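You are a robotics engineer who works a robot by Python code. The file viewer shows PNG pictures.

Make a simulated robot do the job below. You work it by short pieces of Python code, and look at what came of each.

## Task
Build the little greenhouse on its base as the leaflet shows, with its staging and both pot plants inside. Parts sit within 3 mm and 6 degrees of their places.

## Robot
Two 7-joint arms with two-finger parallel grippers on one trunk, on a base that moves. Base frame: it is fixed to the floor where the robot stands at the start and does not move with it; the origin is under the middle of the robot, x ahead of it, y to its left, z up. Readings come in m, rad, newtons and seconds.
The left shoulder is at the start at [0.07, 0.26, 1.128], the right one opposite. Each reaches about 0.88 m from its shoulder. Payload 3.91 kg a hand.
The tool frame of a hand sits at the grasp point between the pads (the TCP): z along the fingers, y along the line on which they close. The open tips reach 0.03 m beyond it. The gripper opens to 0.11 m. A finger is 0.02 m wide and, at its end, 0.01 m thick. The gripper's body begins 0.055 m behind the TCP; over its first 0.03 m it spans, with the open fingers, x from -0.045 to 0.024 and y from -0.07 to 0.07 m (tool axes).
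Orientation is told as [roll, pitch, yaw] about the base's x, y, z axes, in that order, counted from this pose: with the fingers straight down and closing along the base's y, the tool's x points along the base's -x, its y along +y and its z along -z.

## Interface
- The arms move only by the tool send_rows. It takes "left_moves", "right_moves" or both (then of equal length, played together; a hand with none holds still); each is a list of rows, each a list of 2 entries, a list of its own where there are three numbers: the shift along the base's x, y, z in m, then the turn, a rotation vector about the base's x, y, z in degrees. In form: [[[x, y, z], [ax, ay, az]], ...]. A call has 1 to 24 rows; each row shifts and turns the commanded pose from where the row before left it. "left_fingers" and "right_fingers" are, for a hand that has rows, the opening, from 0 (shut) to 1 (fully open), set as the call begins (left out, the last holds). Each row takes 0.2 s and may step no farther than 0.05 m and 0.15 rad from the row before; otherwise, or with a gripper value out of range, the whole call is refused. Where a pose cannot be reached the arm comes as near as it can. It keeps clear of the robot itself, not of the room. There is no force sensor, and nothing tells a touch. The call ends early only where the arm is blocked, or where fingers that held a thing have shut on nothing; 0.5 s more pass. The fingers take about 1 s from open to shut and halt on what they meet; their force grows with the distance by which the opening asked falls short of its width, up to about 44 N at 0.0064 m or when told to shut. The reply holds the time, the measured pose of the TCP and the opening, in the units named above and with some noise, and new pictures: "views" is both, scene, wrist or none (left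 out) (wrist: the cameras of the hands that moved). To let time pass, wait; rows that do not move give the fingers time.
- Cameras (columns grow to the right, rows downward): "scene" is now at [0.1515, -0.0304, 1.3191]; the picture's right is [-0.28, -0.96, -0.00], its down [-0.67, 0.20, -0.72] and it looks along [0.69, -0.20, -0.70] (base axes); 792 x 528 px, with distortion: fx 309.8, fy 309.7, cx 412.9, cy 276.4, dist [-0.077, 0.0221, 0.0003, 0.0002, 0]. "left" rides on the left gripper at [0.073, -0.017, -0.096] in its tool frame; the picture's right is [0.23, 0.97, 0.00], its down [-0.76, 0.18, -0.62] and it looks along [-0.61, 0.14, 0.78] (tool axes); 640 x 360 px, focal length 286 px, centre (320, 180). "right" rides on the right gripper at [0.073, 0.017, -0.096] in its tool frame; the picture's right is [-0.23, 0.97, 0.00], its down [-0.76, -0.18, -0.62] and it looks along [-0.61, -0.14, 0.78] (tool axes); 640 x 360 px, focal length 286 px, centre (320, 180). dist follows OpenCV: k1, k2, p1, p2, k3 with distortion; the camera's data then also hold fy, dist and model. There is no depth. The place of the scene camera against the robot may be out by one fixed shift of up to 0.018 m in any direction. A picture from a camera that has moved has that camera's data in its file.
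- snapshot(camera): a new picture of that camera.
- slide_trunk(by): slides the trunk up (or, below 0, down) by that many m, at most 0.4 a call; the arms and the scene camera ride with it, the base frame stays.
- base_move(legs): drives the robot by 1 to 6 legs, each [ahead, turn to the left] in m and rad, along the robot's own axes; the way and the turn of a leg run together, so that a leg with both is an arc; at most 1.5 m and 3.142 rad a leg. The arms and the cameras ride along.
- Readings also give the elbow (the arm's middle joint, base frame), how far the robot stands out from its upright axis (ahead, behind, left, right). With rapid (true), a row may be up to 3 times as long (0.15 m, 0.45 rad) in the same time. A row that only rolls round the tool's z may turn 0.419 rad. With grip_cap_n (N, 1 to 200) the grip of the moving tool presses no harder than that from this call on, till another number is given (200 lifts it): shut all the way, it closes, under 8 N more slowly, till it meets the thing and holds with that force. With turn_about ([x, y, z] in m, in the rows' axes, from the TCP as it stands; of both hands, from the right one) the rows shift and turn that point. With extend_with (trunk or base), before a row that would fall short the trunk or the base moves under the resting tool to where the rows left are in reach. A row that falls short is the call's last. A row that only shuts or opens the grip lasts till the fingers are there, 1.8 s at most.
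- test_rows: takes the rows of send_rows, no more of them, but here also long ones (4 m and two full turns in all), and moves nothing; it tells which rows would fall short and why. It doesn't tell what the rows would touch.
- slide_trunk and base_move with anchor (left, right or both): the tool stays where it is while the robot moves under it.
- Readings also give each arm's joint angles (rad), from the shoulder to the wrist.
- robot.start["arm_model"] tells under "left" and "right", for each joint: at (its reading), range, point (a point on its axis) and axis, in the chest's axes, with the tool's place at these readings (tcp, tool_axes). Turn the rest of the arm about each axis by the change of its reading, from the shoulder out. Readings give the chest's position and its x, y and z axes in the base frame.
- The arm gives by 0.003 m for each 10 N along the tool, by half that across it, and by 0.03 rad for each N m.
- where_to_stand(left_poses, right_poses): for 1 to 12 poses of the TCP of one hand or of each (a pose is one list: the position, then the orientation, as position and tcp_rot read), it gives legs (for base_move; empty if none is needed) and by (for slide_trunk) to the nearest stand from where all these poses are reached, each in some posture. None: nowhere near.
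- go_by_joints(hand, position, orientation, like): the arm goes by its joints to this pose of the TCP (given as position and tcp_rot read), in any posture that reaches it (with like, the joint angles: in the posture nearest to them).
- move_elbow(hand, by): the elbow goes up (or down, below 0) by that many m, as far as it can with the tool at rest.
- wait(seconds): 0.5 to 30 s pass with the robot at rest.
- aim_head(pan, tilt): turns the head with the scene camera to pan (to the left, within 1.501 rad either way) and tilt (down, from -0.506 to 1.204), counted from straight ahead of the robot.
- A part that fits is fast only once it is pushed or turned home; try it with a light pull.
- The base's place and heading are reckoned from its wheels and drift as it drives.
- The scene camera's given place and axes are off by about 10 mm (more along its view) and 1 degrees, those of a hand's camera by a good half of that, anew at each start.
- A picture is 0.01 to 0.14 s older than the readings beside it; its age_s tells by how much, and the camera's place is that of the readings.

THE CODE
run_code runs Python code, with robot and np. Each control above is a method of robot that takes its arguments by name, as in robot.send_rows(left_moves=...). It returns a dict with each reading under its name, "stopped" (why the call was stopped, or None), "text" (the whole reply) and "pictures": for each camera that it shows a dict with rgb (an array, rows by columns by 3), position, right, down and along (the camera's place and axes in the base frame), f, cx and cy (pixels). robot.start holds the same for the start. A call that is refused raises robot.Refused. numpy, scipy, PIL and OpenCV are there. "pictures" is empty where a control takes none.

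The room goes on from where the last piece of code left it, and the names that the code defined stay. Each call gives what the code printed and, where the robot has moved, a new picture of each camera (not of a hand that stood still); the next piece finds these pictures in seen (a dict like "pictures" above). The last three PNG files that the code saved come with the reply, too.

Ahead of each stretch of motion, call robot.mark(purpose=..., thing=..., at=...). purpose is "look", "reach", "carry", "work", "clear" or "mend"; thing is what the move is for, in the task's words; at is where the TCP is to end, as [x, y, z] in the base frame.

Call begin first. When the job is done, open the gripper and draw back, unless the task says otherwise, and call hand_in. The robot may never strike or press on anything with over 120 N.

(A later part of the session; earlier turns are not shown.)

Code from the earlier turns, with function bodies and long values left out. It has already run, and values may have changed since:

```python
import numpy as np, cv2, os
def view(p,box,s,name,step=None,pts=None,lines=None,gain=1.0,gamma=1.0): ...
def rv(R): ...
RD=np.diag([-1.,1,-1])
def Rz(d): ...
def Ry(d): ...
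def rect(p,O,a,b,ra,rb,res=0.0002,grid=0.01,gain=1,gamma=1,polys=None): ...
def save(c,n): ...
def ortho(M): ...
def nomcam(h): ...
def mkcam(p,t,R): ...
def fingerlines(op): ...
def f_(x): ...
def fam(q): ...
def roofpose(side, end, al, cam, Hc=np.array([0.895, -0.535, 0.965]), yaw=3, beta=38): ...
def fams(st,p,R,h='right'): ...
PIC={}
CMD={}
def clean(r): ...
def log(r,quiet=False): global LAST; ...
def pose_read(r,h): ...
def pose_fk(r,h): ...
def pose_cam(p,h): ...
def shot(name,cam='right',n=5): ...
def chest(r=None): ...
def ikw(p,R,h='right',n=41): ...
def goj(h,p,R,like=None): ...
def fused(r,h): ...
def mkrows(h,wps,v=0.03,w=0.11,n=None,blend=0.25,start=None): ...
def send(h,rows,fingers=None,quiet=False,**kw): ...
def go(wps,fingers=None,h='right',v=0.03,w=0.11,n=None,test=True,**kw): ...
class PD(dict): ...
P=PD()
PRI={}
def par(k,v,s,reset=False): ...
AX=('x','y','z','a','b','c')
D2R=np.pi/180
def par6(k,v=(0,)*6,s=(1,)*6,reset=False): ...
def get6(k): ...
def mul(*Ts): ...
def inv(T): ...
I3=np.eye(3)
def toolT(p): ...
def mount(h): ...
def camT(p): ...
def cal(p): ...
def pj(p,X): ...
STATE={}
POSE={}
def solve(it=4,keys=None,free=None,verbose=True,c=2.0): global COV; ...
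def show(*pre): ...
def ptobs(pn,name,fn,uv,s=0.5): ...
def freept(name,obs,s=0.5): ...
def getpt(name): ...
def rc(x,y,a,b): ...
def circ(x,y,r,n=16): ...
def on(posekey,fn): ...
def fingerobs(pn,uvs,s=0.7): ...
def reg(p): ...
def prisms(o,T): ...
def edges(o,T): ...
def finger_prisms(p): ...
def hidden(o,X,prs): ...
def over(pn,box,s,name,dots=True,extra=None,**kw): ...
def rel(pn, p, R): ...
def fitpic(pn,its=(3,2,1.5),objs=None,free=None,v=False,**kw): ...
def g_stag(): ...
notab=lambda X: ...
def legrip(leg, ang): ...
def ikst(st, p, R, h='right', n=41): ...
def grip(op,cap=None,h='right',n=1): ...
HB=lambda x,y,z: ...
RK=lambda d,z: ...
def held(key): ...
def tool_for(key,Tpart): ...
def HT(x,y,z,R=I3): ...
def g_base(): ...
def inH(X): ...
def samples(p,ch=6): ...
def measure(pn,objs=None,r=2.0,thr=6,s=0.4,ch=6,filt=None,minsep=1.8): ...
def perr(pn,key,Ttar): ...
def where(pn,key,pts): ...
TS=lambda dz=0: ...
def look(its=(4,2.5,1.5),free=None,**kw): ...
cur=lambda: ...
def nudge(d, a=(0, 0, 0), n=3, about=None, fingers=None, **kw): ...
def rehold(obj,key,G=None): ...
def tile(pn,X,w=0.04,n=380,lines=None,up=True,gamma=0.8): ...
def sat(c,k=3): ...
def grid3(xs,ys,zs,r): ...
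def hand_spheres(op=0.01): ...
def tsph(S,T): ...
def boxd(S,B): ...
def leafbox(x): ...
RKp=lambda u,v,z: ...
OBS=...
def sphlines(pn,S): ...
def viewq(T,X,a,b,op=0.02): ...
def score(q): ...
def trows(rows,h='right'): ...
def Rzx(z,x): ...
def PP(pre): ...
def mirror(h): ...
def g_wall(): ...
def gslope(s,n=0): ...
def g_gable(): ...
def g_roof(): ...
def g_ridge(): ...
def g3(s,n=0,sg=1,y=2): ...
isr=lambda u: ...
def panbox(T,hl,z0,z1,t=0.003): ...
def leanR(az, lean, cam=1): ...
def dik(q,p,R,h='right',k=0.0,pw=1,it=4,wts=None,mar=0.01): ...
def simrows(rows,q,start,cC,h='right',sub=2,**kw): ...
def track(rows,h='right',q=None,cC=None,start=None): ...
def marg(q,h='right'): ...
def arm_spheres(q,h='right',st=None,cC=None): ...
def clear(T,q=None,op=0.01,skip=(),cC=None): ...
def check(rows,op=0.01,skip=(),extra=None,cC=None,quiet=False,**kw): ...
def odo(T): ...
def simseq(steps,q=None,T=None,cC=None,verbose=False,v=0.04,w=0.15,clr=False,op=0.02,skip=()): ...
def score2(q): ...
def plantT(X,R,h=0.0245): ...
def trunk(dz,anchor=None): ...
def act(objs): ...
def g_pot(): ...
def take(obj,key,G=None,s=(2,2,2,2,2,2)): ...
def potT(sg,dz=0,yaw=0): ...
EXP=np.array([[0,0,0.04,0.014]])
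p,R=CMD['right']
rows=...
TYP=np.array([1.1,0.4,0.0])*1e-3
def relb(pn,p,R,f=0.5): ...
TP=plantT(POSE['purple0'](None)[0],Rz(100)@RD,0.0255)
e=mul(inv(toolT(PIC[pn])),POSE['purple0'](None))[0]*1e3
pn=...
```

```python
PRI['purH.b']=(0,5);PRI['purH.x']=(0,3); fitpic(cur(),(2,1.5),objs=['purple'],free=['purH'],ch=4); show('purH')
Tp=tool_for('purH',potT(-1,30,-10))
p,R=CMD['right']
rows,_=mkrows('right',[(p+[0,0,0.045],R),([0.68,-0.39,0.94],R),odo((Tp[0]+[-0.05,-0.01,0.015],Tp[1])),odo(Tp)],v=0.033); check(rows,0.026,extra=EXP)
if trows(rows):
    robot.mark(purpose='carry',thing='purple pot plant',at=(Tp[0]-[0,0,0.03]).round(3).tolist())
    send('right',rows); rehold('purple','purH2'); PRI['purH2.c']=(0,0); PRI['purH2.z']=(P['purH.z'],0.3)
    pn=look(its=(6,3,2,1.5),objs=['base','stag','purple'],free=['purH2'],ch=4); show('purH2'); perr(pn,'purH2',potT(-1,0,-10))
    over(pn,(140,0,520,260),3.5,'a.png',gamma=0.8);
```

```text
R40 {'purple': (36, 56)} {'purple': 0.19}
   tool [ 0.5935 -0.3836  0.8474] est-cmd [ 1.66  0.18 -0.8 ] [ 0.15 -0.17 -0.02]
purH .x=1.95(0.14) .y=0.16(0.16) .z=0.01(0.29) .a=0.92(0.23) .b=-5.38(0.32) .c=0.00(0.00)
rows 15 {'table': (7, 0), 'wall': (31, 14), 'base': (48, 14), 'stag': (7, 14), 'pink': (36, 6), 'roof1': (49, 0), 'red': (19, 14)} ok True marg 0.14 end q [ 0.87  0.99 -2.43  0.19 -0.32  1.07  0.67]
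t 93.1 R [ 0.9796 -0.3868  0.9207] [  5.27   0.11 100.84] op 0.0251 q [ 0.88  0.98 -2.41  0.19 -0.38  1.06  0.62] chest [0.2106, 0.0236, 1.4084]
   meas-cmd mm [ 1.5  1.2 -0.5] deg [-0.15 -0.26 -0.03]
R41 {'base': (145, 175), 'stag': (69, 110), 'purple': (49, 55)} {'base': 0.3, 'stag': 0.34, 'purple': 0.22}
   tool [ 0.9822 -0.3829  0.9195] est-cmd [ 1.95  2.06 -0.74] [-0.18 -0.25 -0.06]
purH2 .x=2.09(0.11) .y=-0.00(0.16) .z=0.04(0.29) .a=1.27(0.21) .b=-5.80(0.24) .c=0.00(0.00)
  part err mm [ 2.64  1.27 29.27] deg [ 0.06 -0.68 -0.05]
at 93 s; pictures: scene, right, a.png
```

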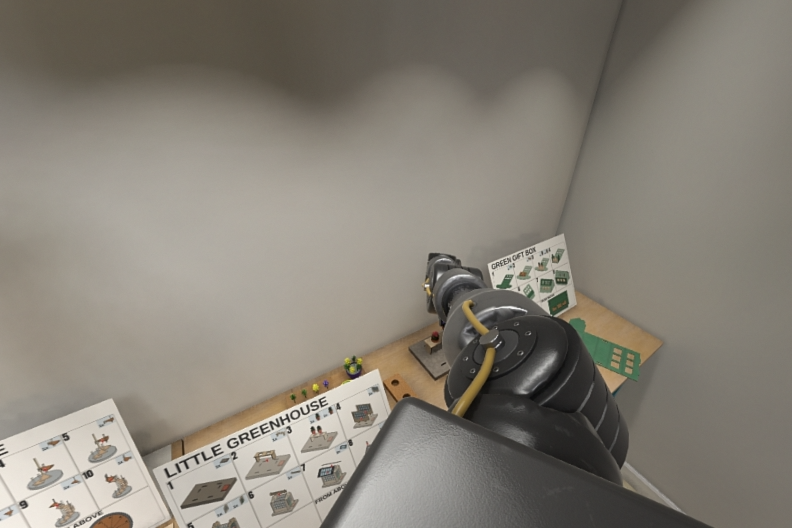

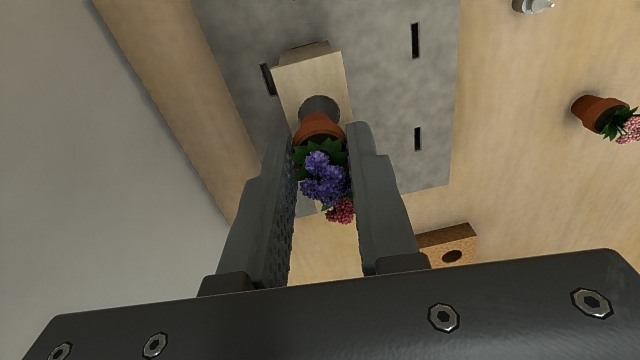

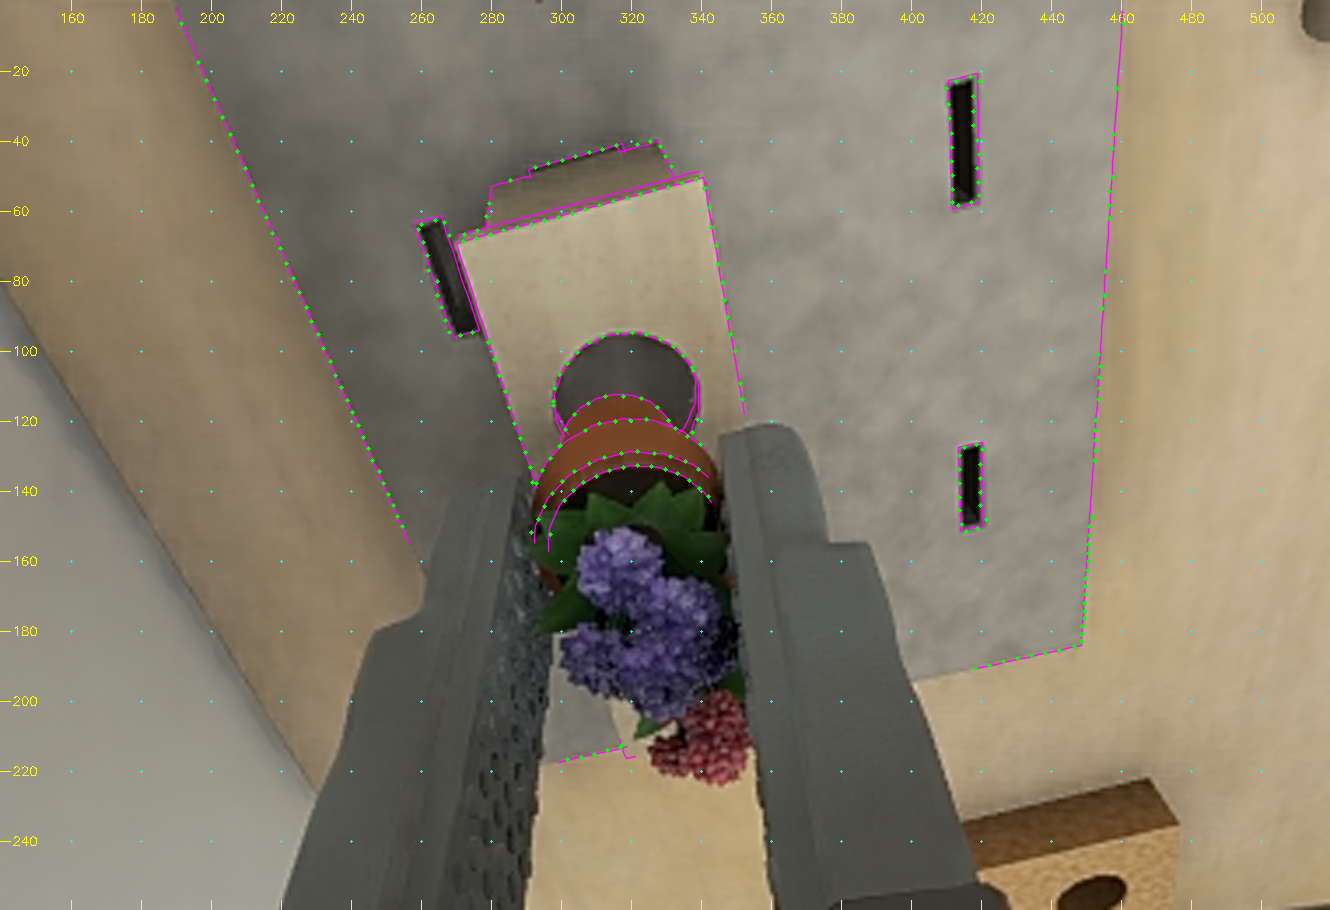

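```python
def roofT(side,dn=0,flip=False):
    # roof part frame in house: part z up-slope, part y outward normal
    b=P['G.be']*D2R; s=np.array([side*np.cos(b),0,-np.sin(b)]); n=np.array([side*np.sin(b),0,np.cos(b)])
    y=-n if flip else n; R=np.array([np.cross(y,-s),y,-s]).T; o=np.array([0,0,P['G.ha']])+s*(P['G.ts']+P['O.sz'])+n*(2+dn); return HT(*o,R)
def roofgrip(endx,al,cam,sc=None,ov=12.0):
    # tool pose in roof frame: end +1/-1 (part x), lean al from straight down, cam +1 outer
    a=np.array([-endx,0,0.]); s=np.array([0,0,-1.]); A=np.radians(al); t=np.sin(A)*a+np.cos(A)*s; xo=-np.cos(A)*a+np.sin(A)*s; x=cam*xo
    sc=sc if sc is not None else 44-min(20*np.sin(A),9.5*np.tan(A))
    corner=np.array([endx*(P['O.hl']-ov),0,P['O.h']-sc]); tip=corner+10*xo; return (tip-30*t)*1e-3,np.array([x,np.cross(t,x),t]).T
def listik(T,tz,st=(0.21,0.0235,40.2)):
    d={}
    for mg,q,e in ikst((*st,tz),*T,n=61): d.setdefault(fam(q)+('+' if q[2]>0 else '-'),'%.2f%s'%(mg,q.round(1).tolist()))
    return d
for tz in(1.15,1.28,1.41):
    print('tz',tz)
    for name,side,end,al,rend in(('front L60 near',-1,1,60,-1),('back L30 near',1,1,30,-1),('back L30 far',1,1,30,1),('back R25 far',1,-1,25,1)):
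        G=roofgrip(rend,al,1); Th=[T for T in(roofT(side),roofT(side,0,True)) if (T[1][:,0]*rend)@get6('base')[1][:,1]*end>0][0]
        print(' ',name,'\n     rack',listik(mul(get6('roof1R'),G),tz),'\n     house',listik(mul(Th,G),tz))
```

```text
tz 1.15
  front L60 near 
     rack {'Bo+': '0.17[-1.0, 0.0, 1.8, 1.8, -1.3, 0.3, 0.7]'} 
     house {'Bo+': '0.44[1.6, 0.0, 2.1, 1.5, -0.2, 0.9, -2.4]', 'Bi+': '0.42[1.3, 0.0, 1.4, 1.4, 1.0, 0.8, -1.7]'}
  back L30 near 
     rack {'Ai-': '0.08[0.8, 2.5, -2.5, 2.0, 0.4, 0.2, 1.5]'} 
     house {'Do-': '0.40[-0.3, 2.0, -0.2, 2.1, -1.1, -1.0, -1.6]', 'Ci+': '0.40[1.2, 0.0, 1.3, 2.1, 1.1, -1.0, -0.8]', 'Co+': '0.40[0.2, 0.5, 1.0, 2.1, -0.9, -1.6, 2.3]'}
  back L30 far 
     rack {'Bi+': '0.67[1.9, 0.9, 1.9, 1.4, 0.8, 0.8, -0.4]', 'Ao-': '0.57[-0.4, 2.0, -0.8, 1.4, -0.9, 0.8, -1.3]', 'Bo+': '0.47[2.3, 1.0, 2.1, 1.5, -0.0, 0.9, -0.8]', 'Ai-': '0.33[-0.8, 2.2, -1.1, 1.5, 0.0, 0.9, -0.8]'} 
     house {'Do-': '0.40[-0.3, 2.0, -0.2, 2.1, -1.1, -1.0, -1.6]', 'Ci+': '0.40[1.2, 0.0, 1.3, 2.1, 1.1, -1.0, -0.8]', 'Co+': '0.40[0.2, 0.5, 1.0, 2.1, -0.9, -1.6, 2.3]'}
  back R25 far 
     rack {'Bi+': '0.70[2.0, 0.9, 1.9, 1.5, 0.7, 0.7, -0.5]', 'Ao-': '0.57[-0.2, 2.0, -1.0, 1.5, -0.9, 0.7, -1.3]', 'Bo+': '0.51[2.5, 1.0, 2.0, 1.6, -0.0, 0.8, -0.9]', 'Ai-': '0.38[-0.7, 2.2, -1.1, 1.6, 0.0, 0.8, -0.8]'} 
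     house {'Ai-': '0.71[0.8, 1.9, -1.8, 1.0, 0.7, 0.7, 0.7]', 'Ao-': '0.65[1.7, 1.9, -1.7, 1.0, -0.8, 0.7, -0.3]', 'Bo+': '0.17[-1.0, 1.3, 1.4, 0.8, -1.3, 0.5, -0.7]', 'Bi+': '0.02[2.9, 1.5, 1.5, 0.6, 1.4, 0.3, 1.4]'}
tz 1.28
  front L60 near 
     rack {'Bo+': '0.29[-0.9, 0.0, 1.6, 1.5, -1.2, 0.3, 0.4]'} 
     house {'Bi+': '0.49[1.2, 0.1, 1.6, 1.2, 1.0, 0.9, -1.4]', 'Bo+': '0.37[1.4, 0.1, 2.2, 1.3, -0.0, 1.0, -2.1]'}
  back L30 near 
     rack {'Co+': '0.15[-1.0, 0.2, 1.5, 1.8, -1.3, -0.2, 0.8]', 'Di+': '0.11[1.5, 1.7, 2.3, 1.8, 1.4, -0.2, 1.7]', 'Ai-': '0.01[1.4, 2.6, -2.5, 1.9, 0.0, 0.1, 1.2]'} 
     house {'Ci+': '0.58[-0.2, 0.6, 0.3, 1.9, 0.7, -1.2, 1.6]', 'Co-': '0.58[-0.0, 1.5, -0.6, 1.9, -0.7, -1.2, -2.3]', 'Co+': '0.56[-0.6, 1.5, 0.1, 1.9, -0.6, -1.3, -2.4]', 'Do+': '0.14[-1.0, 1.7, 0.4, 1.9, -0.7, -1.2, -2.1]', 'Do-': '0.13[-1.0, 2.1, -0.0, 1.9, -0.7, -1.1, -1.6]'}
  back L30 far 
     rack {'Bi+': '0.35[1.3, 0.9, 2.2, 1.1, 1.1, 0.6, -0.0]', 'Bo-': '0.21[1.3, 1.5, -2.3, 1.0, -1.3, 0.5, -1.6]'} 
     house {'Ci+': '0.58[-0.2, 0.6, 0.3, 1.9, 0.7, -1.2, 1.6]', 'Co-': '0.58[-0.0, 1.5, -0.6, 1.9, -0.7, -1.2, -2.3]', 'Co+': '0.56[-0.6, 1.5, 0.1, 1.9, -0.6, -1.3, -2.4]', 'Do+': '0.14[-1.0, 1.7, 0.4, 1.9, -0.7, -1.2, -2.1]', 'Do-': '0.13[-1.0, 2.1, -0.0, 1.9, -0.7, -1.1, -1.6]'}
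  back R25 far 
     rack {'Ao-': '0.46[-0.7, 1.7, -0.4, 1.2, -1.0, 0.5, -1.4]', 'Bi+': '0.38[1.4, 0.9, 2.2, 1.2, 1.1, 0.5, -0.1]', 'Bo+': '0.16[-0.9, 1.5, 0.2, 1.1, -1.3, 0.3, -1.6]'} 
     house {'Bo+': '0.53[-0.6, 1.2, 0.7, 0.6, -0.9, 0.7, -0.7]', 'Bi-': '0.50[-0.6, 1.4, -0.6, 0.6, 1.0, 0.7, 0.9]', 'Ci+': '0.37[0.7, 1.1, 1.8, 0.5, 1.1, -1.6, 2.2]', 'Co+': '0.27[0.5, 1.0, 2.3, 0.6, -1.0, -1.7, -2.3]', 'Ai+': '0.24[2.7, 1.8, 2.3, 0.5, 1.1, 0.7, 1.0]', 'Ao-': '0.14[2.4, 1.9, -2.4, 0.7, -0.8, 0.8, -0.6]', 'Bi+': '0.13[-1.0, 1.4, 0.0, 0.8, 0.7, 0.8, 0.6]'}
tz 1.41
  front L60 near 
     rack {'Bo+': '0.39[-0.8, 0.1, 1.4, 1.0, -1.1, 0.4, -0.0]', 'Bi-': '0.18[-1.0, 0.7, -0.6, 0.9, 1.3, 0.3, 1.7]', 'Ai+': '0.11[2.2, 2.5, 2.4, 0.8, 1.4, 0.1, 1.7]', 'Bi+': '0.09[-1.1, 0.3, 0.6, 1.2, 0.0, 0.7, 0.7]', 'Co+': '0.02[-0.6, 0.2, 1.9, 0.8, -1.4, -0.0, -0.4]', 'Ci-': '0.02[-0.9, 0.7, -1.0, 0.8, 1.4, -0.0, 1.8]', 'Di+': '0.02[2.3, 2.4, 2.2, 0.8, 1.4, -0.0, 1.8]'} 
     house {'Bi+': '0.52[1.0, 0.3, 2.0, 0.6, 0.8, 1.2, -1.2]', 'Bo+': '0.24[1.1, 0.2, 2.3, 0.8, -0.0, 1.2, -1.9]'}
  back L30 near 
     rack {'Di+': '0.45[2.1, 2.0, 2.1, 1.4, 1.0, -0.2, 1.8]', 'Co+': '0.35[-0.8, 0.2, 1.4, 1.4, -1.1, -0.2, 0.4]', 'Ci-': '0.32[-0.8, 1.2, -1.3, 1.4, 1.1, -0.2, 1.8]', 'Ci+': '0.20[0.1, 0.4, 2.4, 1.5, 0.6, -1.8, -2.4]', 'Bo+': '0.04[-1.1, 0.3, 0.9, 1.5, -0.6, 0.0, 0.7]'} 
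     house {'Ci+': '0.89[-0.2, 0.5, 0.3, 1.6, 0.6, -0.9, 1.8]', 'Ci-': '0.74[-0.3, 0.8, -0.1, 1.6, 0.6, -1.0, 2.3]', 'Co-': '0.53[1.0, 1.3, -2.0, 1.6, -0.0, -1.2, -2.5]', 'Co+': '0.38[1.0, 0.0, 2.2, 1.6, -0.3, -0.7, 0.0]', 'Di+': '0.00[3.0, 2.0, 2.6, 1.6, 0.5, -1.1, 2.9]'}
  back L30 far 
     rack {'Bo-': '0.48[0.6, 1.1, -2.1, 0.6, -0.9, 0.8, -1.4]', 'Ci+': '0.38[0.2, 0.7, 0.8, 0.5, 1.0, -1.6, 1.6]', 'Co+': '0.21[-0.0, 0.6, 1.1, 0.8, -0.4, -1.8, 2.8]'} 
     house {'Ci+': '0.89[-0.2, 0.5, 0.3, 1.6, 0.6, -0.9, 1.8]', 'Ci-': '0.74[-0.3, 0.8, -0.1, 1.6, 0.6, -1.0, 2.3]', 'Co-': '0.53[1.0, 1.3, -2.0, 1.6, -0.0, -1.2, -2.5]', 'Co+': '0.38[1.0, 0.0, 2.2, 1.6, -0.3, -0.7, 0.0]', 'Di+': '0.00[3.0, 2.0, 2.6, 1.6, 0.5, -1.1, 2.9]'}
  back R25 far 
     rack {'Bo-': '0.64[0.6, 1.2, -1.9, 0.8, -0.8, 0.6, -1.4]', 'Ci+': '0.35[0.2, 0.7, 0.9, 0.6, 1.1, -1.6, 1.5]', 'Co+': '0.26[-0.0, 0.9, 1.1, 0.4, -1.2, -1.5, -2.7]'} 
     house {}
at 93 s; pictures: none, as the robot has not moved
```

```python
def topgrip(x,ztip,lean=0,cam=-1):
    # tool in panel frame, from above; cam=-1: camera toward -x ; lean>0: fingers point toward the camera side
    R=Ry(-lean*cam)@(RD if cam==-1 else Rz(180)@RD); return (np.array([x,0,ztip])-30*R[:,2])*1e-3,R
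up=lambda T,d:(T[0]+[0,0,d],T[1])
def pickplace(o,G,Tpart,lift,over_):
    a=odo(mul(get6(o+'R'),G)); b=odo(mul(Tpart,G)); return [up(a,0.05),a,up(a,lift),up(b,over_),b,up(b,0.05)]
GW=topgrip(0,103); GG=topgrip(0,135); GD=topgrip(0,17)
SEQ=pickplace('wall1',GW,HT(48,0,0,Rz(90)),0.1,0.11)+pickplace('wall2',GW,HT(-48,0,0,Rz(90)),0.1,0.06)+pickplace('gab2',GG,HT(0,66,0),0.17,0.15)+pickplace('gab1',GG,HT(0,-66,0),0.17,0.15)+pickplace('ridge',GD,HT(0,0,150,Rz(90)),0.19,0.03)
Tq=odo(tool_for('purH2',potT(-1,0,-10)))
for dz in(-0.07,-0.14,-0.21):
    print(dz); simseq([('anchor',dz),Tq,up(Tq,0.06)]+SEQ,verbose=True)
```

```text
.891] tz 1.27 True marg 0.05 [ 1.16  1.   -2.35  0.08 -1.16  1.04 -0.12] Bo elbow [ 0.78 -0.24  1.16] 
   [ 0.978 -0.387  0.951] tz 1.27 True marg 0.02 [ 1.32  1.01 -2.5   0.06 -1.37  1.08 -0.3 ] Bo elbow [ 0.79 -0.23  1.19] 
   [ 0.685 -0.557  0.995] tz 1.27 False marg 0.01 [-0.32  1.41 -1.31  0.04 -1.46  1.68  0.58] Bo elbow [ 0.66 -0.42  1.18] 
   [ 0.685 -0.557  0.945] tz 1.27 False marg 0.01 [-0.32  1.37 -0.87  0.04 -1.46  1.24  0.57] Bo elbow [ 0.66 -0.42  1.17] 
   [ 0.685 -0.557  1.045] tz 1.27 False marg 0.01 [-0.47  1.45 -1.48  0.04 -1.46  2.    0.55] Bo elbow [ 0.65 -0.43  1.2 ] 
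   [ 0.999 -0.361  1.062] tz 1.27 False marg 0.01 [ 1.06  1.22 -2.56  0.04 -1.46  2.   -0.68] Bo elbow [ 0.75 -0.32  1.17] 
   [ 0.999 -0.361  0.952] tz 1.27 False marg 0.01 [ 1.4   1.05 -1.89  0.04 -1.45  0.46 -0.44] Bo elbow [ 0.79 -0.23  1.22] 
   [ 0.999 -0.361  1.002] tz 1.27 False marg 0.01 [ 1.5   1.   -2.48  0.04 -1.46  0.97 -0.36] Bo elbow [ 0.8  -0.22  1.23] 
   [ 0.688 -0.573  0.995] tz 1.27 False marg 0.01 [-0.5   1.45 -0.81  0.04 -1.46  1.3   0.59] Bo elbow [ 0.66 -0.42  1.2 ] 
   [ 0.688 -0.573  0.945] tz 1.27 False marg 0.01 [-0.55  1.39 -0.27  0.04 -1.46  0.81  0.54] Bo elbow [ 0.66 -0.42  1.19] 
   [ 0.688 -0.573  1.045] tz 1.27 False marg 0.01 [-0.64  1.49 -1.08  0.04 -1.46  1.72  0.58] Bo elbow [ 0.66 -0.43  1.21] 
   [ 0.904 -0.379  1.012] tz 1.27 False marg 0.01 [ 1.39  1.09 -2.56  0.04 -1.46  1.17 -0.45] Bo elbow [ 0.78 -0.26  1.21] 
   [ 0.904 -0.379  0.952] tz 1.27 False marg 0.01 [ 1.27  1.08 -2.26  0.04 -1.46  0.97 -0.46] Bo elbow [ 0.78 -0.25  1.19] 
   [ 0.904 -0.379  1.002] tz 1.27 False marg 0.01 [ 1.37  1.08 -2.56  0.04 -1.46  1.18 -0.45] Bo elbow [ 0.78 -0.26  1.2 ] 
   [ 0.701 -0.642  1.019] tz 1.27 False marg 0.01 [-1.12  1.45 -0.19  0.04 -1.46  1.32  0.54] Bo elbow [ 0.65 -0.44  1.22] 
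   [ 0.701 -0.642  0.969] tz 1.27 False marg 0.01 [-0.97  1.41  0.09  0.04 -1.46  0.89  0.5 ] Bo elbow [ 0.65 -0.43  1.21] 
   [ 0.701 -0.642  1.139] tz 1.27 False marg 0.01 [-1.14  1.53 -0.93  0.04 -1.46  2.    0.57] Bo elbow [ 0.65 -0.44  1.23] 
   [ 0.939 -0.305  1.134] tz 1.27 False marg 0.01 [-0.19  2.02 -0.12  1.35 -1.35  0.5   1.94] Ao elbow [ 0.7  -0.35  1.42] 
   [ 0.939 -0.305  0.984] tz 1.27 True marg 0.13 [-0.47  1.82 -0.03  1.39 -1.11  0.31  2.03] Ao elbow [ 0.72 -0.36  1.34] 
   [ 0.939 -0.305  1.034] tz 1.27 True marg 0.25 [-0.3   1.87 -0.09  1.4  -1.22  0.35  2.01] Ao elbow [ 0.71 -0.37  1.36] 
   [ 0.695 -0.611  1.019] tz 1.27 True marg 0.19 [ 0.77  2.22 -1.81  1.43 -0.69  0.56  1.51] Ao elbow [ 0.53 -0.47  1.41] 
   [ 0.695 -0.611  0.969] tz 1.27 True marg 0.39 [ 0.87  2.14 -1.94  1.4  -0.63  0.5   1.52] Ao elbow [ 0.54 -0.48  1.38] 
   [ 0.695 -0.611  1.139] tz 1.27 True marg 0.20 [ 0.55  2.37 -1.6   1.41 -0.79  0.77  1.46] Ao elbow [ 0.52 -0.43  1.48] 
   [ 0.964 -0.435  1.134] tz 1.27 True marg 0.21 [-0.38  2.12 -0.62  0.99 -0.86  0.97  1.82] Ao elbow [ 0.72 -0.32  1.43] 
   [ 0.964 -0.435  0.984] tz 1.27 True marg 0.47 [-0.64  1.91 -0.39  1.   -0.7   0.74  1.93] Ao elbow [ 0.74 -0.35  1.34] 
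   [ 0.964 -0.435  1.034] tz 1.27 True marg 0.60 [-0.49  1.97 -0.49  1.02 -0.78  0.79  1.88] Ao elbow [ 0.73 -0.34  1.37] 
   [ 0.667 -0.459  0.901] tz 1.27 True marg 0.51 [ 0.51  2.05 -1.88  1.95 -0.23  0.03  1.94] Ao elbow [ 0.6  -0.45  1.39] 
   [ 0.667 -0.459  0.851] tz 1.27 True marg 0.57 [ 0.55  1.91 -1.99  1.87 -0.15 -0.01  1.95] Do elbow [ 0.62 -0.45  1.35] 
   [ 0.667 -0.459  1.041] tz 1.27 True marg 0.17 [ 0.4   2.4  -1.63  2.08 -0.38  0.27  1.94] Ao elbow [ 0.54 -0.41  1.5 ] 
   [ 0.952 -0.37   1.046] tz 1.27 True marg 0.18 [-0.47  2.17 -0.7   1.35 -0.37  0.73  0.73] Ao elbow [ 0.73 -0.3   1.43] 
   [ 0.952 -0.37   1.016] tz 1.27 True marg 0.44 [-0.53  2.13 -0.66  1.34 -0.36  0.69  0.73] Ao elbow [ 0.73 -0.31  1.41] 
   [ 0.952 -0.37   1.066] tz 1.27 True marg 0.36 [-0.44  2.2  -0.72  1.36 -0.38  0.76  0.72] Ao elbow [ 0.72 -0.3   1.45] 
-0.21
   [ 0.978 -0.387  0.921] tz 1.20 False marg 0.01 [ 1.5   1.05 -2.56  0.13 -1.46  0.99 -0.36] Bo elbow [ 0.79 -0.24  1.16] 
   [ 0.978 -0.387  0.891] tz 1.20 True marg 0.06 [ 1.39  1.03 -2.46  0.1  -1.4   0.99 -0.33] Bo elbow [ 0.79 -0.24  1.14] 
   [ 0.978 -0.387  0.951] tz 1.20 False marg 0.01 [ 1.9   1.18 -2.56  0.49 -1.46  0.63 -0.22] Bo elbow [ 0.78 -0.29  1.23] 
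   [ 0.685 -0.557  0.995] tz 1.20 False marg 0.01 [ 1.19  2.32 -1.46  1.53 -1.42  0.3   1.34] Ao elbow [ 0.46 -0.5   1.29] 
   [ 0.685 -0.557  0.945] tz 1.20 True marg 0.08 [ 1.29  2.29 -1.6   1.53 -1.34  0.24  1.35] Ao elbow [ 0.46 -0.5   1.26] 
   [ 0.685 -0.557  1.045] tz 1.20 True marg 0.01 [ 1.06  2.35 -1.33  1.52 -1.46  0.4   1.32] Ao elbow [ 0.46 -0.49  1.32] 
   [ 0.999 -0.361  1.062] tz 1.20 True marg 0.01 [-0.64  2.11 -0.14  0.85 -1.19  0.87  0.12] Ao elbow [ 0.75 -0.29  1.33] 
   [ 0.999 -0.361  0.952] tz 1.20 True marg 0.29 [-0.81  1.97  0.03  0.94 -1.01  0.68  0.26] Ao elbow [ 0.76 -0.31  1.28] 
   [ 0.999 -0.361  1.002] tz 1.20 True marg 0.35 [-0.7   2.02 -0.04  0.91 -1.11  0.74  0.19] Ao elbow [ 0.75 -0.31  1.3 ] 
   [ 0.688 -0.573  0.995] tz 1.20 True marg 0.01 [ 1.09  2.34 -1.49  1.58 -1.28  0.26  1.4 ] Ao elbow [ 0.46 -0.49  1.31] 
   [ 0.688 -0.573  0.945] tz 1.20 True marg 0.22 [ 1.19  2.3  -1.64  1.58 -1.2   0.19  1.41] Ao elbow [ 0.47 -0.5   1.28] 
   [ 0.688 -0.573  1.045] tz 1.20 True marg 0.12 [ 1.    2.37 -1.36  1.56 -1.35  0.34  1.37] Ao elbow [ 0.46 -0.48  1.34] 
   [ 0.904 -0.379  1.012] tz 1.20 True marg 0.10 [ 0.26  1.89 -0.54  1.38 -1.37  0.36  0.24] Ao elbow [ 0.67 -0.41  1.31] 
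   [ 0.904 -0.379  0.952] tz 1.20 True marg 0.12 [ 0.32  1.81 -0.67  1.39 -1.27  0.29  0.26] Ao elbow [ 0.67 -0.41  1.27] 
   [ 0.904 -0.379  1.002] tz 1.20 True marg 0.10 [ 0.28  1.87 -0.56  1.38 -1.37  0.33  0.24] Ao elbow [ 0.67 -0.41  1.3 ] 
   [ 0.701 -0.642  1.019] tz 1.20 True marg 0.11 [ 0.96  2.2  -1.53  1.08 -1.31  0.53  1.06] Ao elbow [ 0.52 -0.48  1.31] 
   [ 0.701 -0.642  0.969] tz 1.20 True marg 0.18 [ 1.09  2.17 -1.66  1.1  -1.25  0.46  1.09] Ao elbow [ 0.52 -0.49  1.28] 
   [ 0.701 -0.642  1.139] tz 1.20 True marg 0.01 [ 0.58  2.24 -1.37  0.88 -1.45  0.83  0.85] Ao elbow [ 0.55 -0.44  1.38] 
   [ 0.939 -0.305  1.134] tz 1.20 True marg 0.01 [-0.2   2.17 -0.16  1.27 -1.38  0.68  1.87] Ao elbow [ 0.69 -0.32  1.4 ] 
   [ 0.939 -0.305  0.984] tz 1.20 True marg 0.10 [-0.26  1.92 -0.15  1.41 -1.2   0.4   2.02] Ao elbow [ 0.71 -0.36  1.31] 
   [ 0.939 -0.305  1.034] tz 1.20 True marg 0.20 [-0.2   1.99 -0.16  1.39 -1.27  0.47  1.99] Ao elbow [ 0.7  -0.35  1.34] 
   [ 0.695 -0.611  1.019] tz 1.20 True marg 0.12 [ 0.83  2.3  -1.57  1.37 -1.07  0.57  1.32] Ao elbow [ 0.5  -0.47  1.35] 
   [ 0.695 -0.611  0.969] tz 1.20 True marg 0.29 [ 0.94  2.25 -1.68  1.38 -1.01  0.49  1.34] Ao elbow [ 0.5  -0.48  1.32] 
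   [ 0.695 -0.611  1.139] tz 1.20 True marg 0.17 [ 0.56  2.39 -1.4   1.25 -1.18  0.83  1.19] Ao elbow [ 0.51 -0.43  1.42] 
   [ 0.964 -0.435  1.134] tz 1.20 True marg 0.19 [-0.46  2.19 -0.59  0.8  -1.07  1.16  1.59] Ao elbow [ 0.73 -0.3   1.37] 
   [ 0.964 -0.435  0.984] tz 1.20 True marg 0.38 [-0.46  1.95 -0.37  0.95 -1.    0.75  1.72] Ao elbow [ 0.73 -0.35  1.3 ] 
   [ 0.964 -0.435  1.034] tz 1.20 True marg 0.40 [-0.42  2.02 -0.43  0.92 -1.06  0.84  1.67] Ao elbow [ 0.72 -0.34  1.33] 
   [ 0.667 -0.459  0.901] tz 1.20 True marg 0.27 [ 0.91  2.27 -1.74  2.02 -0.78  0.09  1.84] Ao elbow [ 0.5  -0.48  1.33] 
   [ 0.667 -0.459  0.851] tz 1.20 True marg 0.34 [ 0.99  2.18 -1.91  1.97 -0.69  0.01  1.82] Ao elbow [ 0.52 -0.49  1.3 ] 
   [ 0.667 -0.459  1.041] tz 1.20 True marg 0.05 [ 0.73  2.51 -1.37  2.07 -0.94  0.39  1.85] Ao elbow [ 0.45 -0.44  1.42] 
   [ 0.952 -0.37   1.046] tz 1.20 True marg 0.07 [-0.29  2.18 -0.59  1.29 -0.78  0.79  0.48] Ao elbow [ 0.7  -0.32  1.38] 
   [ 0.952 -0.37   1.016] tz 1.20 True marg 0.44 [-0.32  2.13 -0.57  1.3  -0.76  0.73  0.5 ] Ao elbow [ 0.71 -0.33  1.37] 
   [ 0.952 -0.37   1.066] tz 1.20 True marg 0.36 [-0.28  2.21 -0.6   1.28 -0.8   0.83  0.47] Ao elbow [ 0.7  -0.31  1.39]
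at 93 s; pictures: none, as the robot has not moved
```

```python
print(LAST['right_joint angles'])
def longrows(Ts,start=None):
    p,R=start or CMD['right']; rows=[]
    for q_,S_ in Ts: rows.append([(np.array(q_)-p).tolist(),np.degrees(rv(S_@R.T)).tolist()]); p,R=np.array(q_),S_
    return rows
def tl(Ts): print(robot.test_rows(right_moves=longrows(Ts))['text'])
tl([Tq])
for dz in(0.05,0.14): tl([up(Tq,0.06+dz)]+[up(T,dz) for T in SEQ[:6]])
tl([up(Tq,0.06)]+[up(T,0.03) for T in SEQ[:2]]+[up(T,0.14) for T in SEQ[:12]])
```

```text
[0.883, 0.981, -2.407, 0.188, -0.377, 1.059, 0.625]
right hand would fall short: row 1 (row 1: joint 3 at its end (1 is at the shoulder); short by 0.02 m and 0.0 rad; the last pose is in reach with the trunk moved by -0.05 m; with extend_with the robot looks for a place from which the rows are in reach)
every row is in reach
right hand would fall short: row 2, 3, 4, 5 (row 2: joint 5 at its end (1 is at the shoulder); short by 0.265 m and 1.222 rad; another posture of the arm reaches the last pose; with extend_with the robot looks for a place from which the rows are in reach)
every row is in reach
at 93 s; pictures: scene
```

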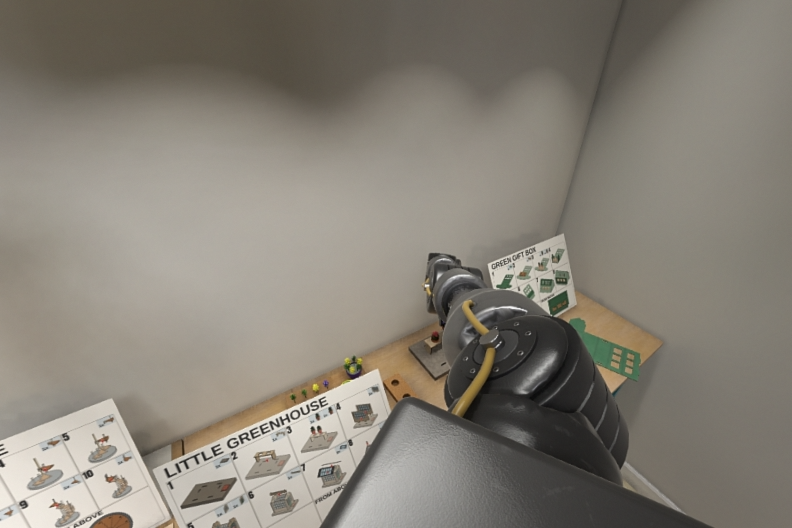

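```python
def ride(dz):
    r=log(robot.slide_trunk(by=float(dz))); CMD['right']=(CMD['right'][0]+[0,0,dz],CMD['right'][1]); return r
PO=dict(objs=['base','stag','purple'],ch=4)
nudge([-2.2,-1.0,0],n=2); pn=look(**PO); e,a=perr(pn,'purH2',potT(-1,0,-10))
if np.hypot(*e[:2])<2.0:
    ride(-(e[2]-10)*1e-3); pn=look(**PO); e,a=perr(pn,'purH2',potT(-1,0,-10))
```

```text
t 94.0 R [ 0.977  -0.3886  0.9211] [  5.44   0.23 100.84] op 0.0251 q [ 0.93  1.01 -2.43  0.27 -0.38  1.01  0.62] chest [0.211, 0.0237, 1.4087]
   meas-cmd mm [ 0.9  0.3 -0.1] deg [-0.24 -0.07  0.05]
R42 {'base': (159, 178), 'stag': (69, 107), 'purple': (49, 55)} {'base': 0.29, 'stag': 0.25, 'purple': 0.17}
   tool [ 0.979  -0.3851  0.9194] est-cmd [ 0.8   1.3  -0.78] [-0.3  -0.08 -0.04]
  part err mm [-1.   -0.33 29.24] deg [-0.03 -0.5  -0.03]
t 95.0 R [ 0.9761 -0.3889  0.902 ] [  5.21  -0.06 100.84] op 0.0251 q [ 0.92  1.01 -2.44  0.27 -0.35  1.02  0.65] chest [0.2106, 0.0228, 1.3906]
R43 {'base': (168, 187), 'stag': (67, 100), 'purple': (41, 49)} {'base': 0.39, 'stag': 0.3, 'purple': 0.25}
   tool [ 0.9794 -0.386   0.9001] est-cmd [ 1.2   0.39 -0.87] [-0.13 -0.11 -0.08]
  part err mm [-0.73 -1.16  9.91] deg [ 0.13 -0.55 -0.08]
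at 95 s; pictures: scene, right, left
```

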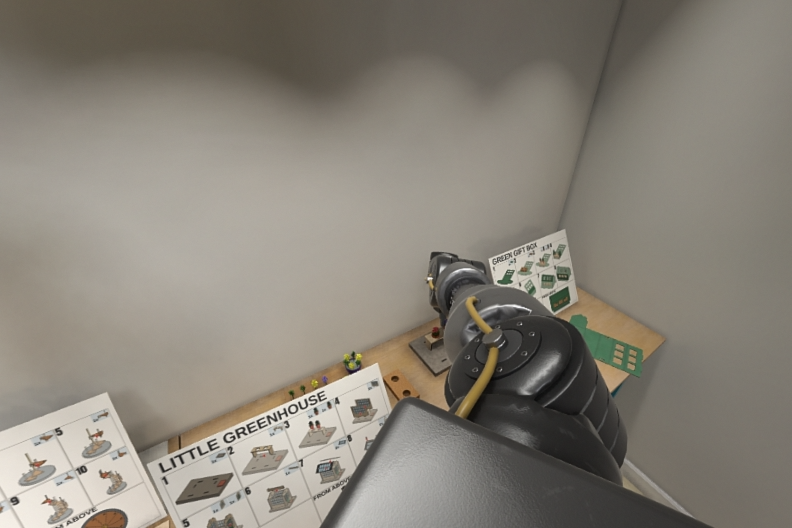

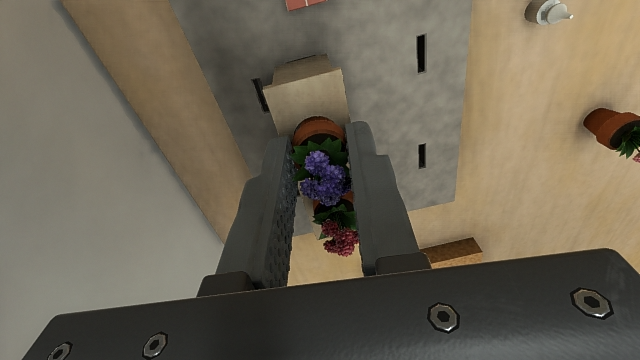

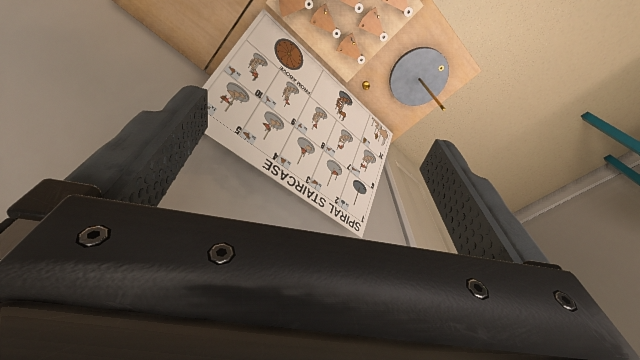

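```python
nudge([0.4,0.9,0],n=2); pn=look(**PO); e,a=perr(pn,'purH2',potT(-1,0,-10))
robot.mark(purpose='work',thing='purple pot plant',at=(CMD['right'][0]-[0,0,0.01]).round(3).tolist())
ride(-(e[2]+5)*1e-3); rehold('purple','purH3'); PRI['purH3.c']=(0,0); PRI['purH3.z']=(P['purH2.z'],0.5)
pn=look(free=['purH3'],**PO); e,a=perr(pn,'purH3',potT(-1,0,-10)); show('purH3')
ride(0.006); pn=look(**PO); e,a=perr(pn,'purH3',potT(-1,0,-10))
over(pn,(200,20,460,260),4.5,'a.png',gamma=0.8);
```

```text
t 95.7 R [ 0.9771 -0.3864  0.9022] [  5.21  -0.06 100.84] op 0.0251 q [ 0.93  1.01 -2.44  0.28 -0.36  1.01  0.64] chest [0.2108, 0.0232, 1.3907]
   meas-cmd mm [0.9 1.  0.4] deg [ 0.07 -0.15  0.06]
R44 {'base': (163, 182), 'stag': (73, 105), 'purple': (41, 55)} {'base': 0.34, 'stag': 0.36, 'purple': 0.17}
   tool [ 0.9798 -0.3838  0.9005] est-cmd [ 1.39  1.6  -0.48] [-0.02 -0.13 -0.03]
  part err mm [ 0.12  0.98 10.29] deg [ 0.23 -0.6  -0.03]
t 96.6 R [ 0.9792 -0.3863  0.8924] [  4.76  -0.11 100.96] op 0.0251 q [ 0.94  1.01 -2.44  0.27 -0.36  1.02  0.63] chest [0.2077, 0.0257, 1.3756]
R45 {'base': (165, 190), 'stag': (40, 98), 'purple': (28, 49)} {'base': 0.32, 'stag': 0.65, 'purple': 0.18}
   tool [ 0.9814 -0.3839  0.8912] est-cmd [2.98 1.51 5.49] [ 0.25 -0.55  0.14]
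  part err mm [2.47 1.08 0.86] deg [ 0.9  -1.73  0.16]
purH3 .x=2.45(0.21) .y=0.40(0.30) .z=-0.02(0.47) .a=1.87(0.53) .b=-6.39(0.45) .c=0.00(0.00)
t 97.5 R [ 0.9785 -0.3863  0.894 ] [  5.21  -0.17 100.84] op 0.0251 q [ 0.92  1.01 -2.44  0.26 -0.34  1.03  0.66] chest [0.2096, 0.0247, 1.3796]
R46 {'base': (164, 190), 'stag': (68, 99), 'purple': (31, 48)} {'base': 0.35, 'stag': 0.56, 'purple': 0.23}
   tool [ 0.9798 -0.3841  0.8918] est-cmd [1.35 1.32 0.12] [-0.01 -0.36  0.04]
  part err mm [0.64 1.02 1.49] deg [ 0.68 -1.5   0.06]
at 97 s; pictures: scene, right, left, a.png
```

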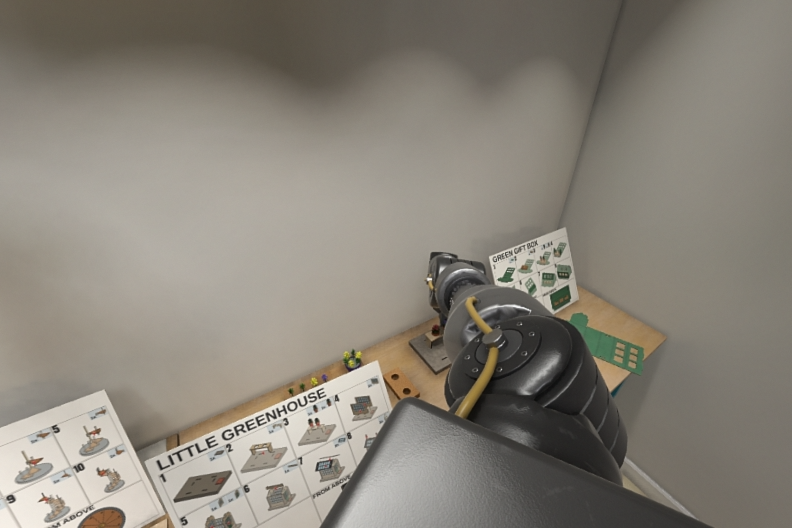

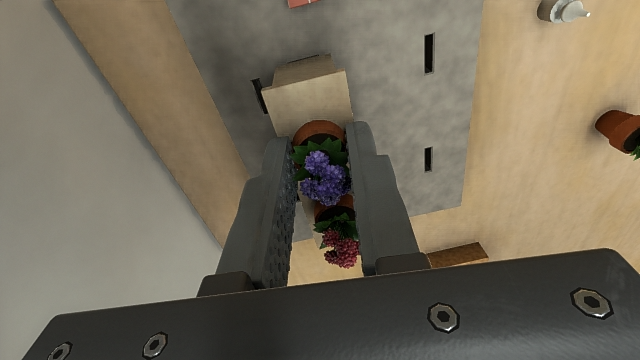

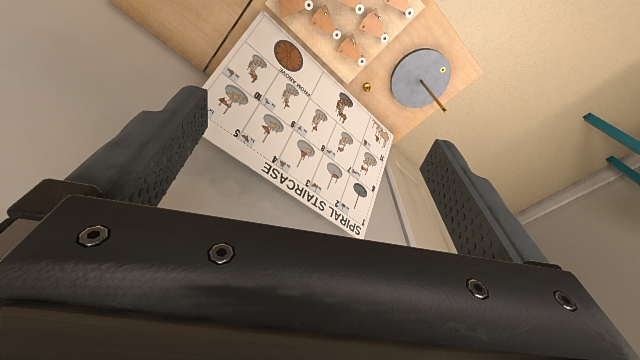

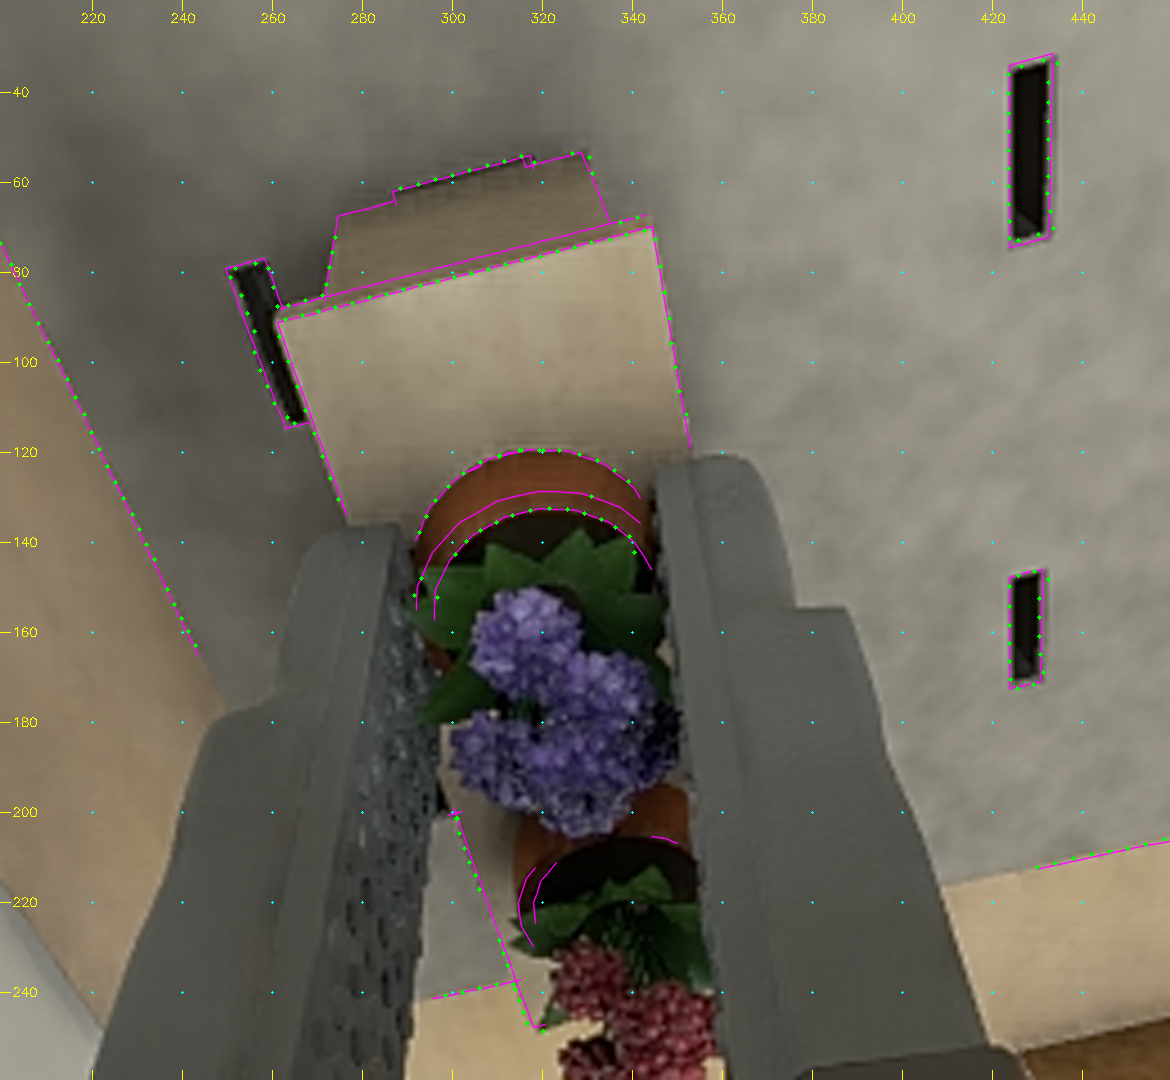

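```python
import inspect
robot.mark(purpose='clear',thing='purple pot plant',at=(CMD['right'][0]+[0,0,0.06]).tolist())
print(STATE)
grip(0.056)
par6('purple1',s=(1,1,.3,1,1,0)); POSE['purple1']=lambda p:mul(potT(-1),get6('purple1')); STATE['purple']='purple1'
print(OBS.keys()); print(OBS['red'])
```

```text
{'base': 'base', 'stag': 'stag2', 'ridge': 'ridgeR', 'roof1': 'roof1R', 'roof2': 'roof2R', 'wall1': 'wall1R', 'wall2': 'wall2R', 'gab1': 'gab1R', 'gab2': 'gab2R', 'red': 'red1', 'purple': 'purH3'}
t 98.2 R [ 0.9775 -0.3865  0.8929] [  5.33  -0.17 100.84] op 0.0563 q [ 0.93  1.01 -2.44  0.28 -0.36  1.01  0.64] chest [0.2123, 0.0239, 1.3816]
   meas-cmd mm [1.9 1.8 0.4] deg [ 0.17 -0.07  0.04]
dict_keys(['table', 'leaf', 'gift', 'wall', 'base', 'stag', 'pink', 'yellow', 'ridge', 'roof1', 'roof2', 'wall1', 'wall2', 'gab1', 'gab2', 'red'])
(array([ 0.9691, -0.3408,  0.8688]), array([[1., 0., 0.],
       [0., 1., 0.],
       [0., 0., 1.]]), array([0.012, 0.012, 0.028]))
at 98 s; pictures: scene, right
```

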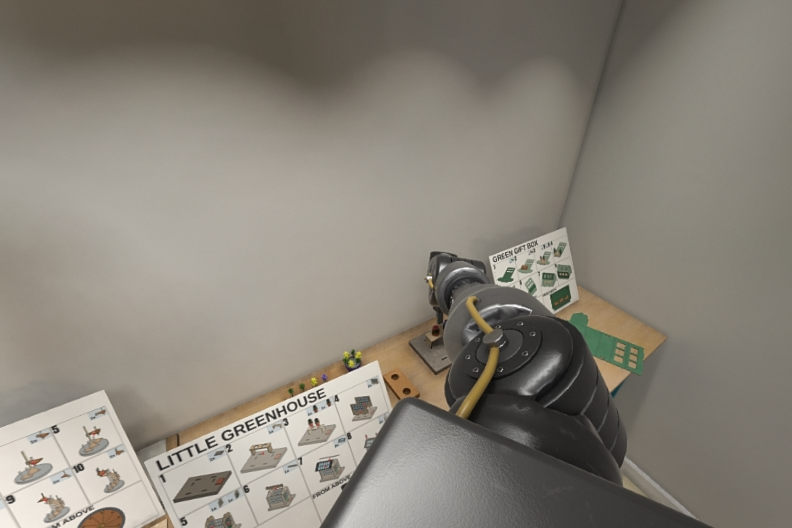

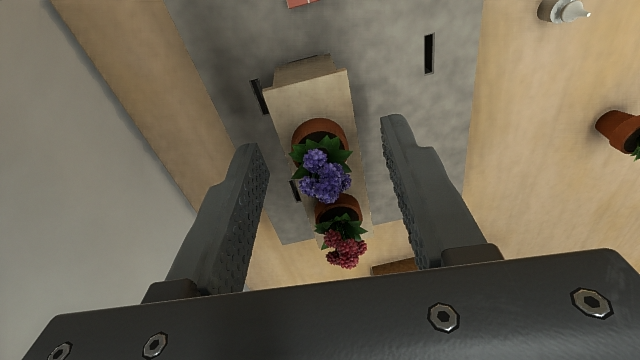

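```python
pn=look(its=(5,3,2,1.5),free=['purple1'])
print({a:round(P['purple1.'+a],2) for a in AX}); print({a:round(P['red1.'+a],2) for a in AX}); print({a:round(P['stag2.'+a],2) for a in AX})
over(pn,(220,20,440,280),4,'a.png'); save(view(PIC[pn],(220,20,440,280),4,None),'b.png')
```

```text
R47 {'base': (103, 122), 'stag': (56, 92), 'red': (15, 19), 'purple': (27, 36)} {'base': 0.6, 'stag': 0.38, 'red': 1.06, 'purple': 0.18}
   tool [ 0.9803 -0.384   0.8909] est-cmd [ 1.83  1.44 -0.76] [ 0.04 -0.03  0.03]
{'x': np.float64(0.36), 'y': np.float64(0.06), 'z': np.float64(0.17), 'a': np.float64(0.45), 'b': np.float64(0.25), 'c': 0.0}
{'x': np.float64(0.11), 'y': np.float64(-0.24), 'z': np.float64(0.03), 'a': np.float64(0.52), 'b': np.float64(-0.24), 'c': 0.0}
{'x': np.float64(0.58), 'y': np.float64(0.52), 'z': np.float64(-0.22), 'a': np.float64(0.04), 'b': np.float64(0.09), 'c': np.float64(0.08)}
at 98 s; pictures: a.png, b.png
```

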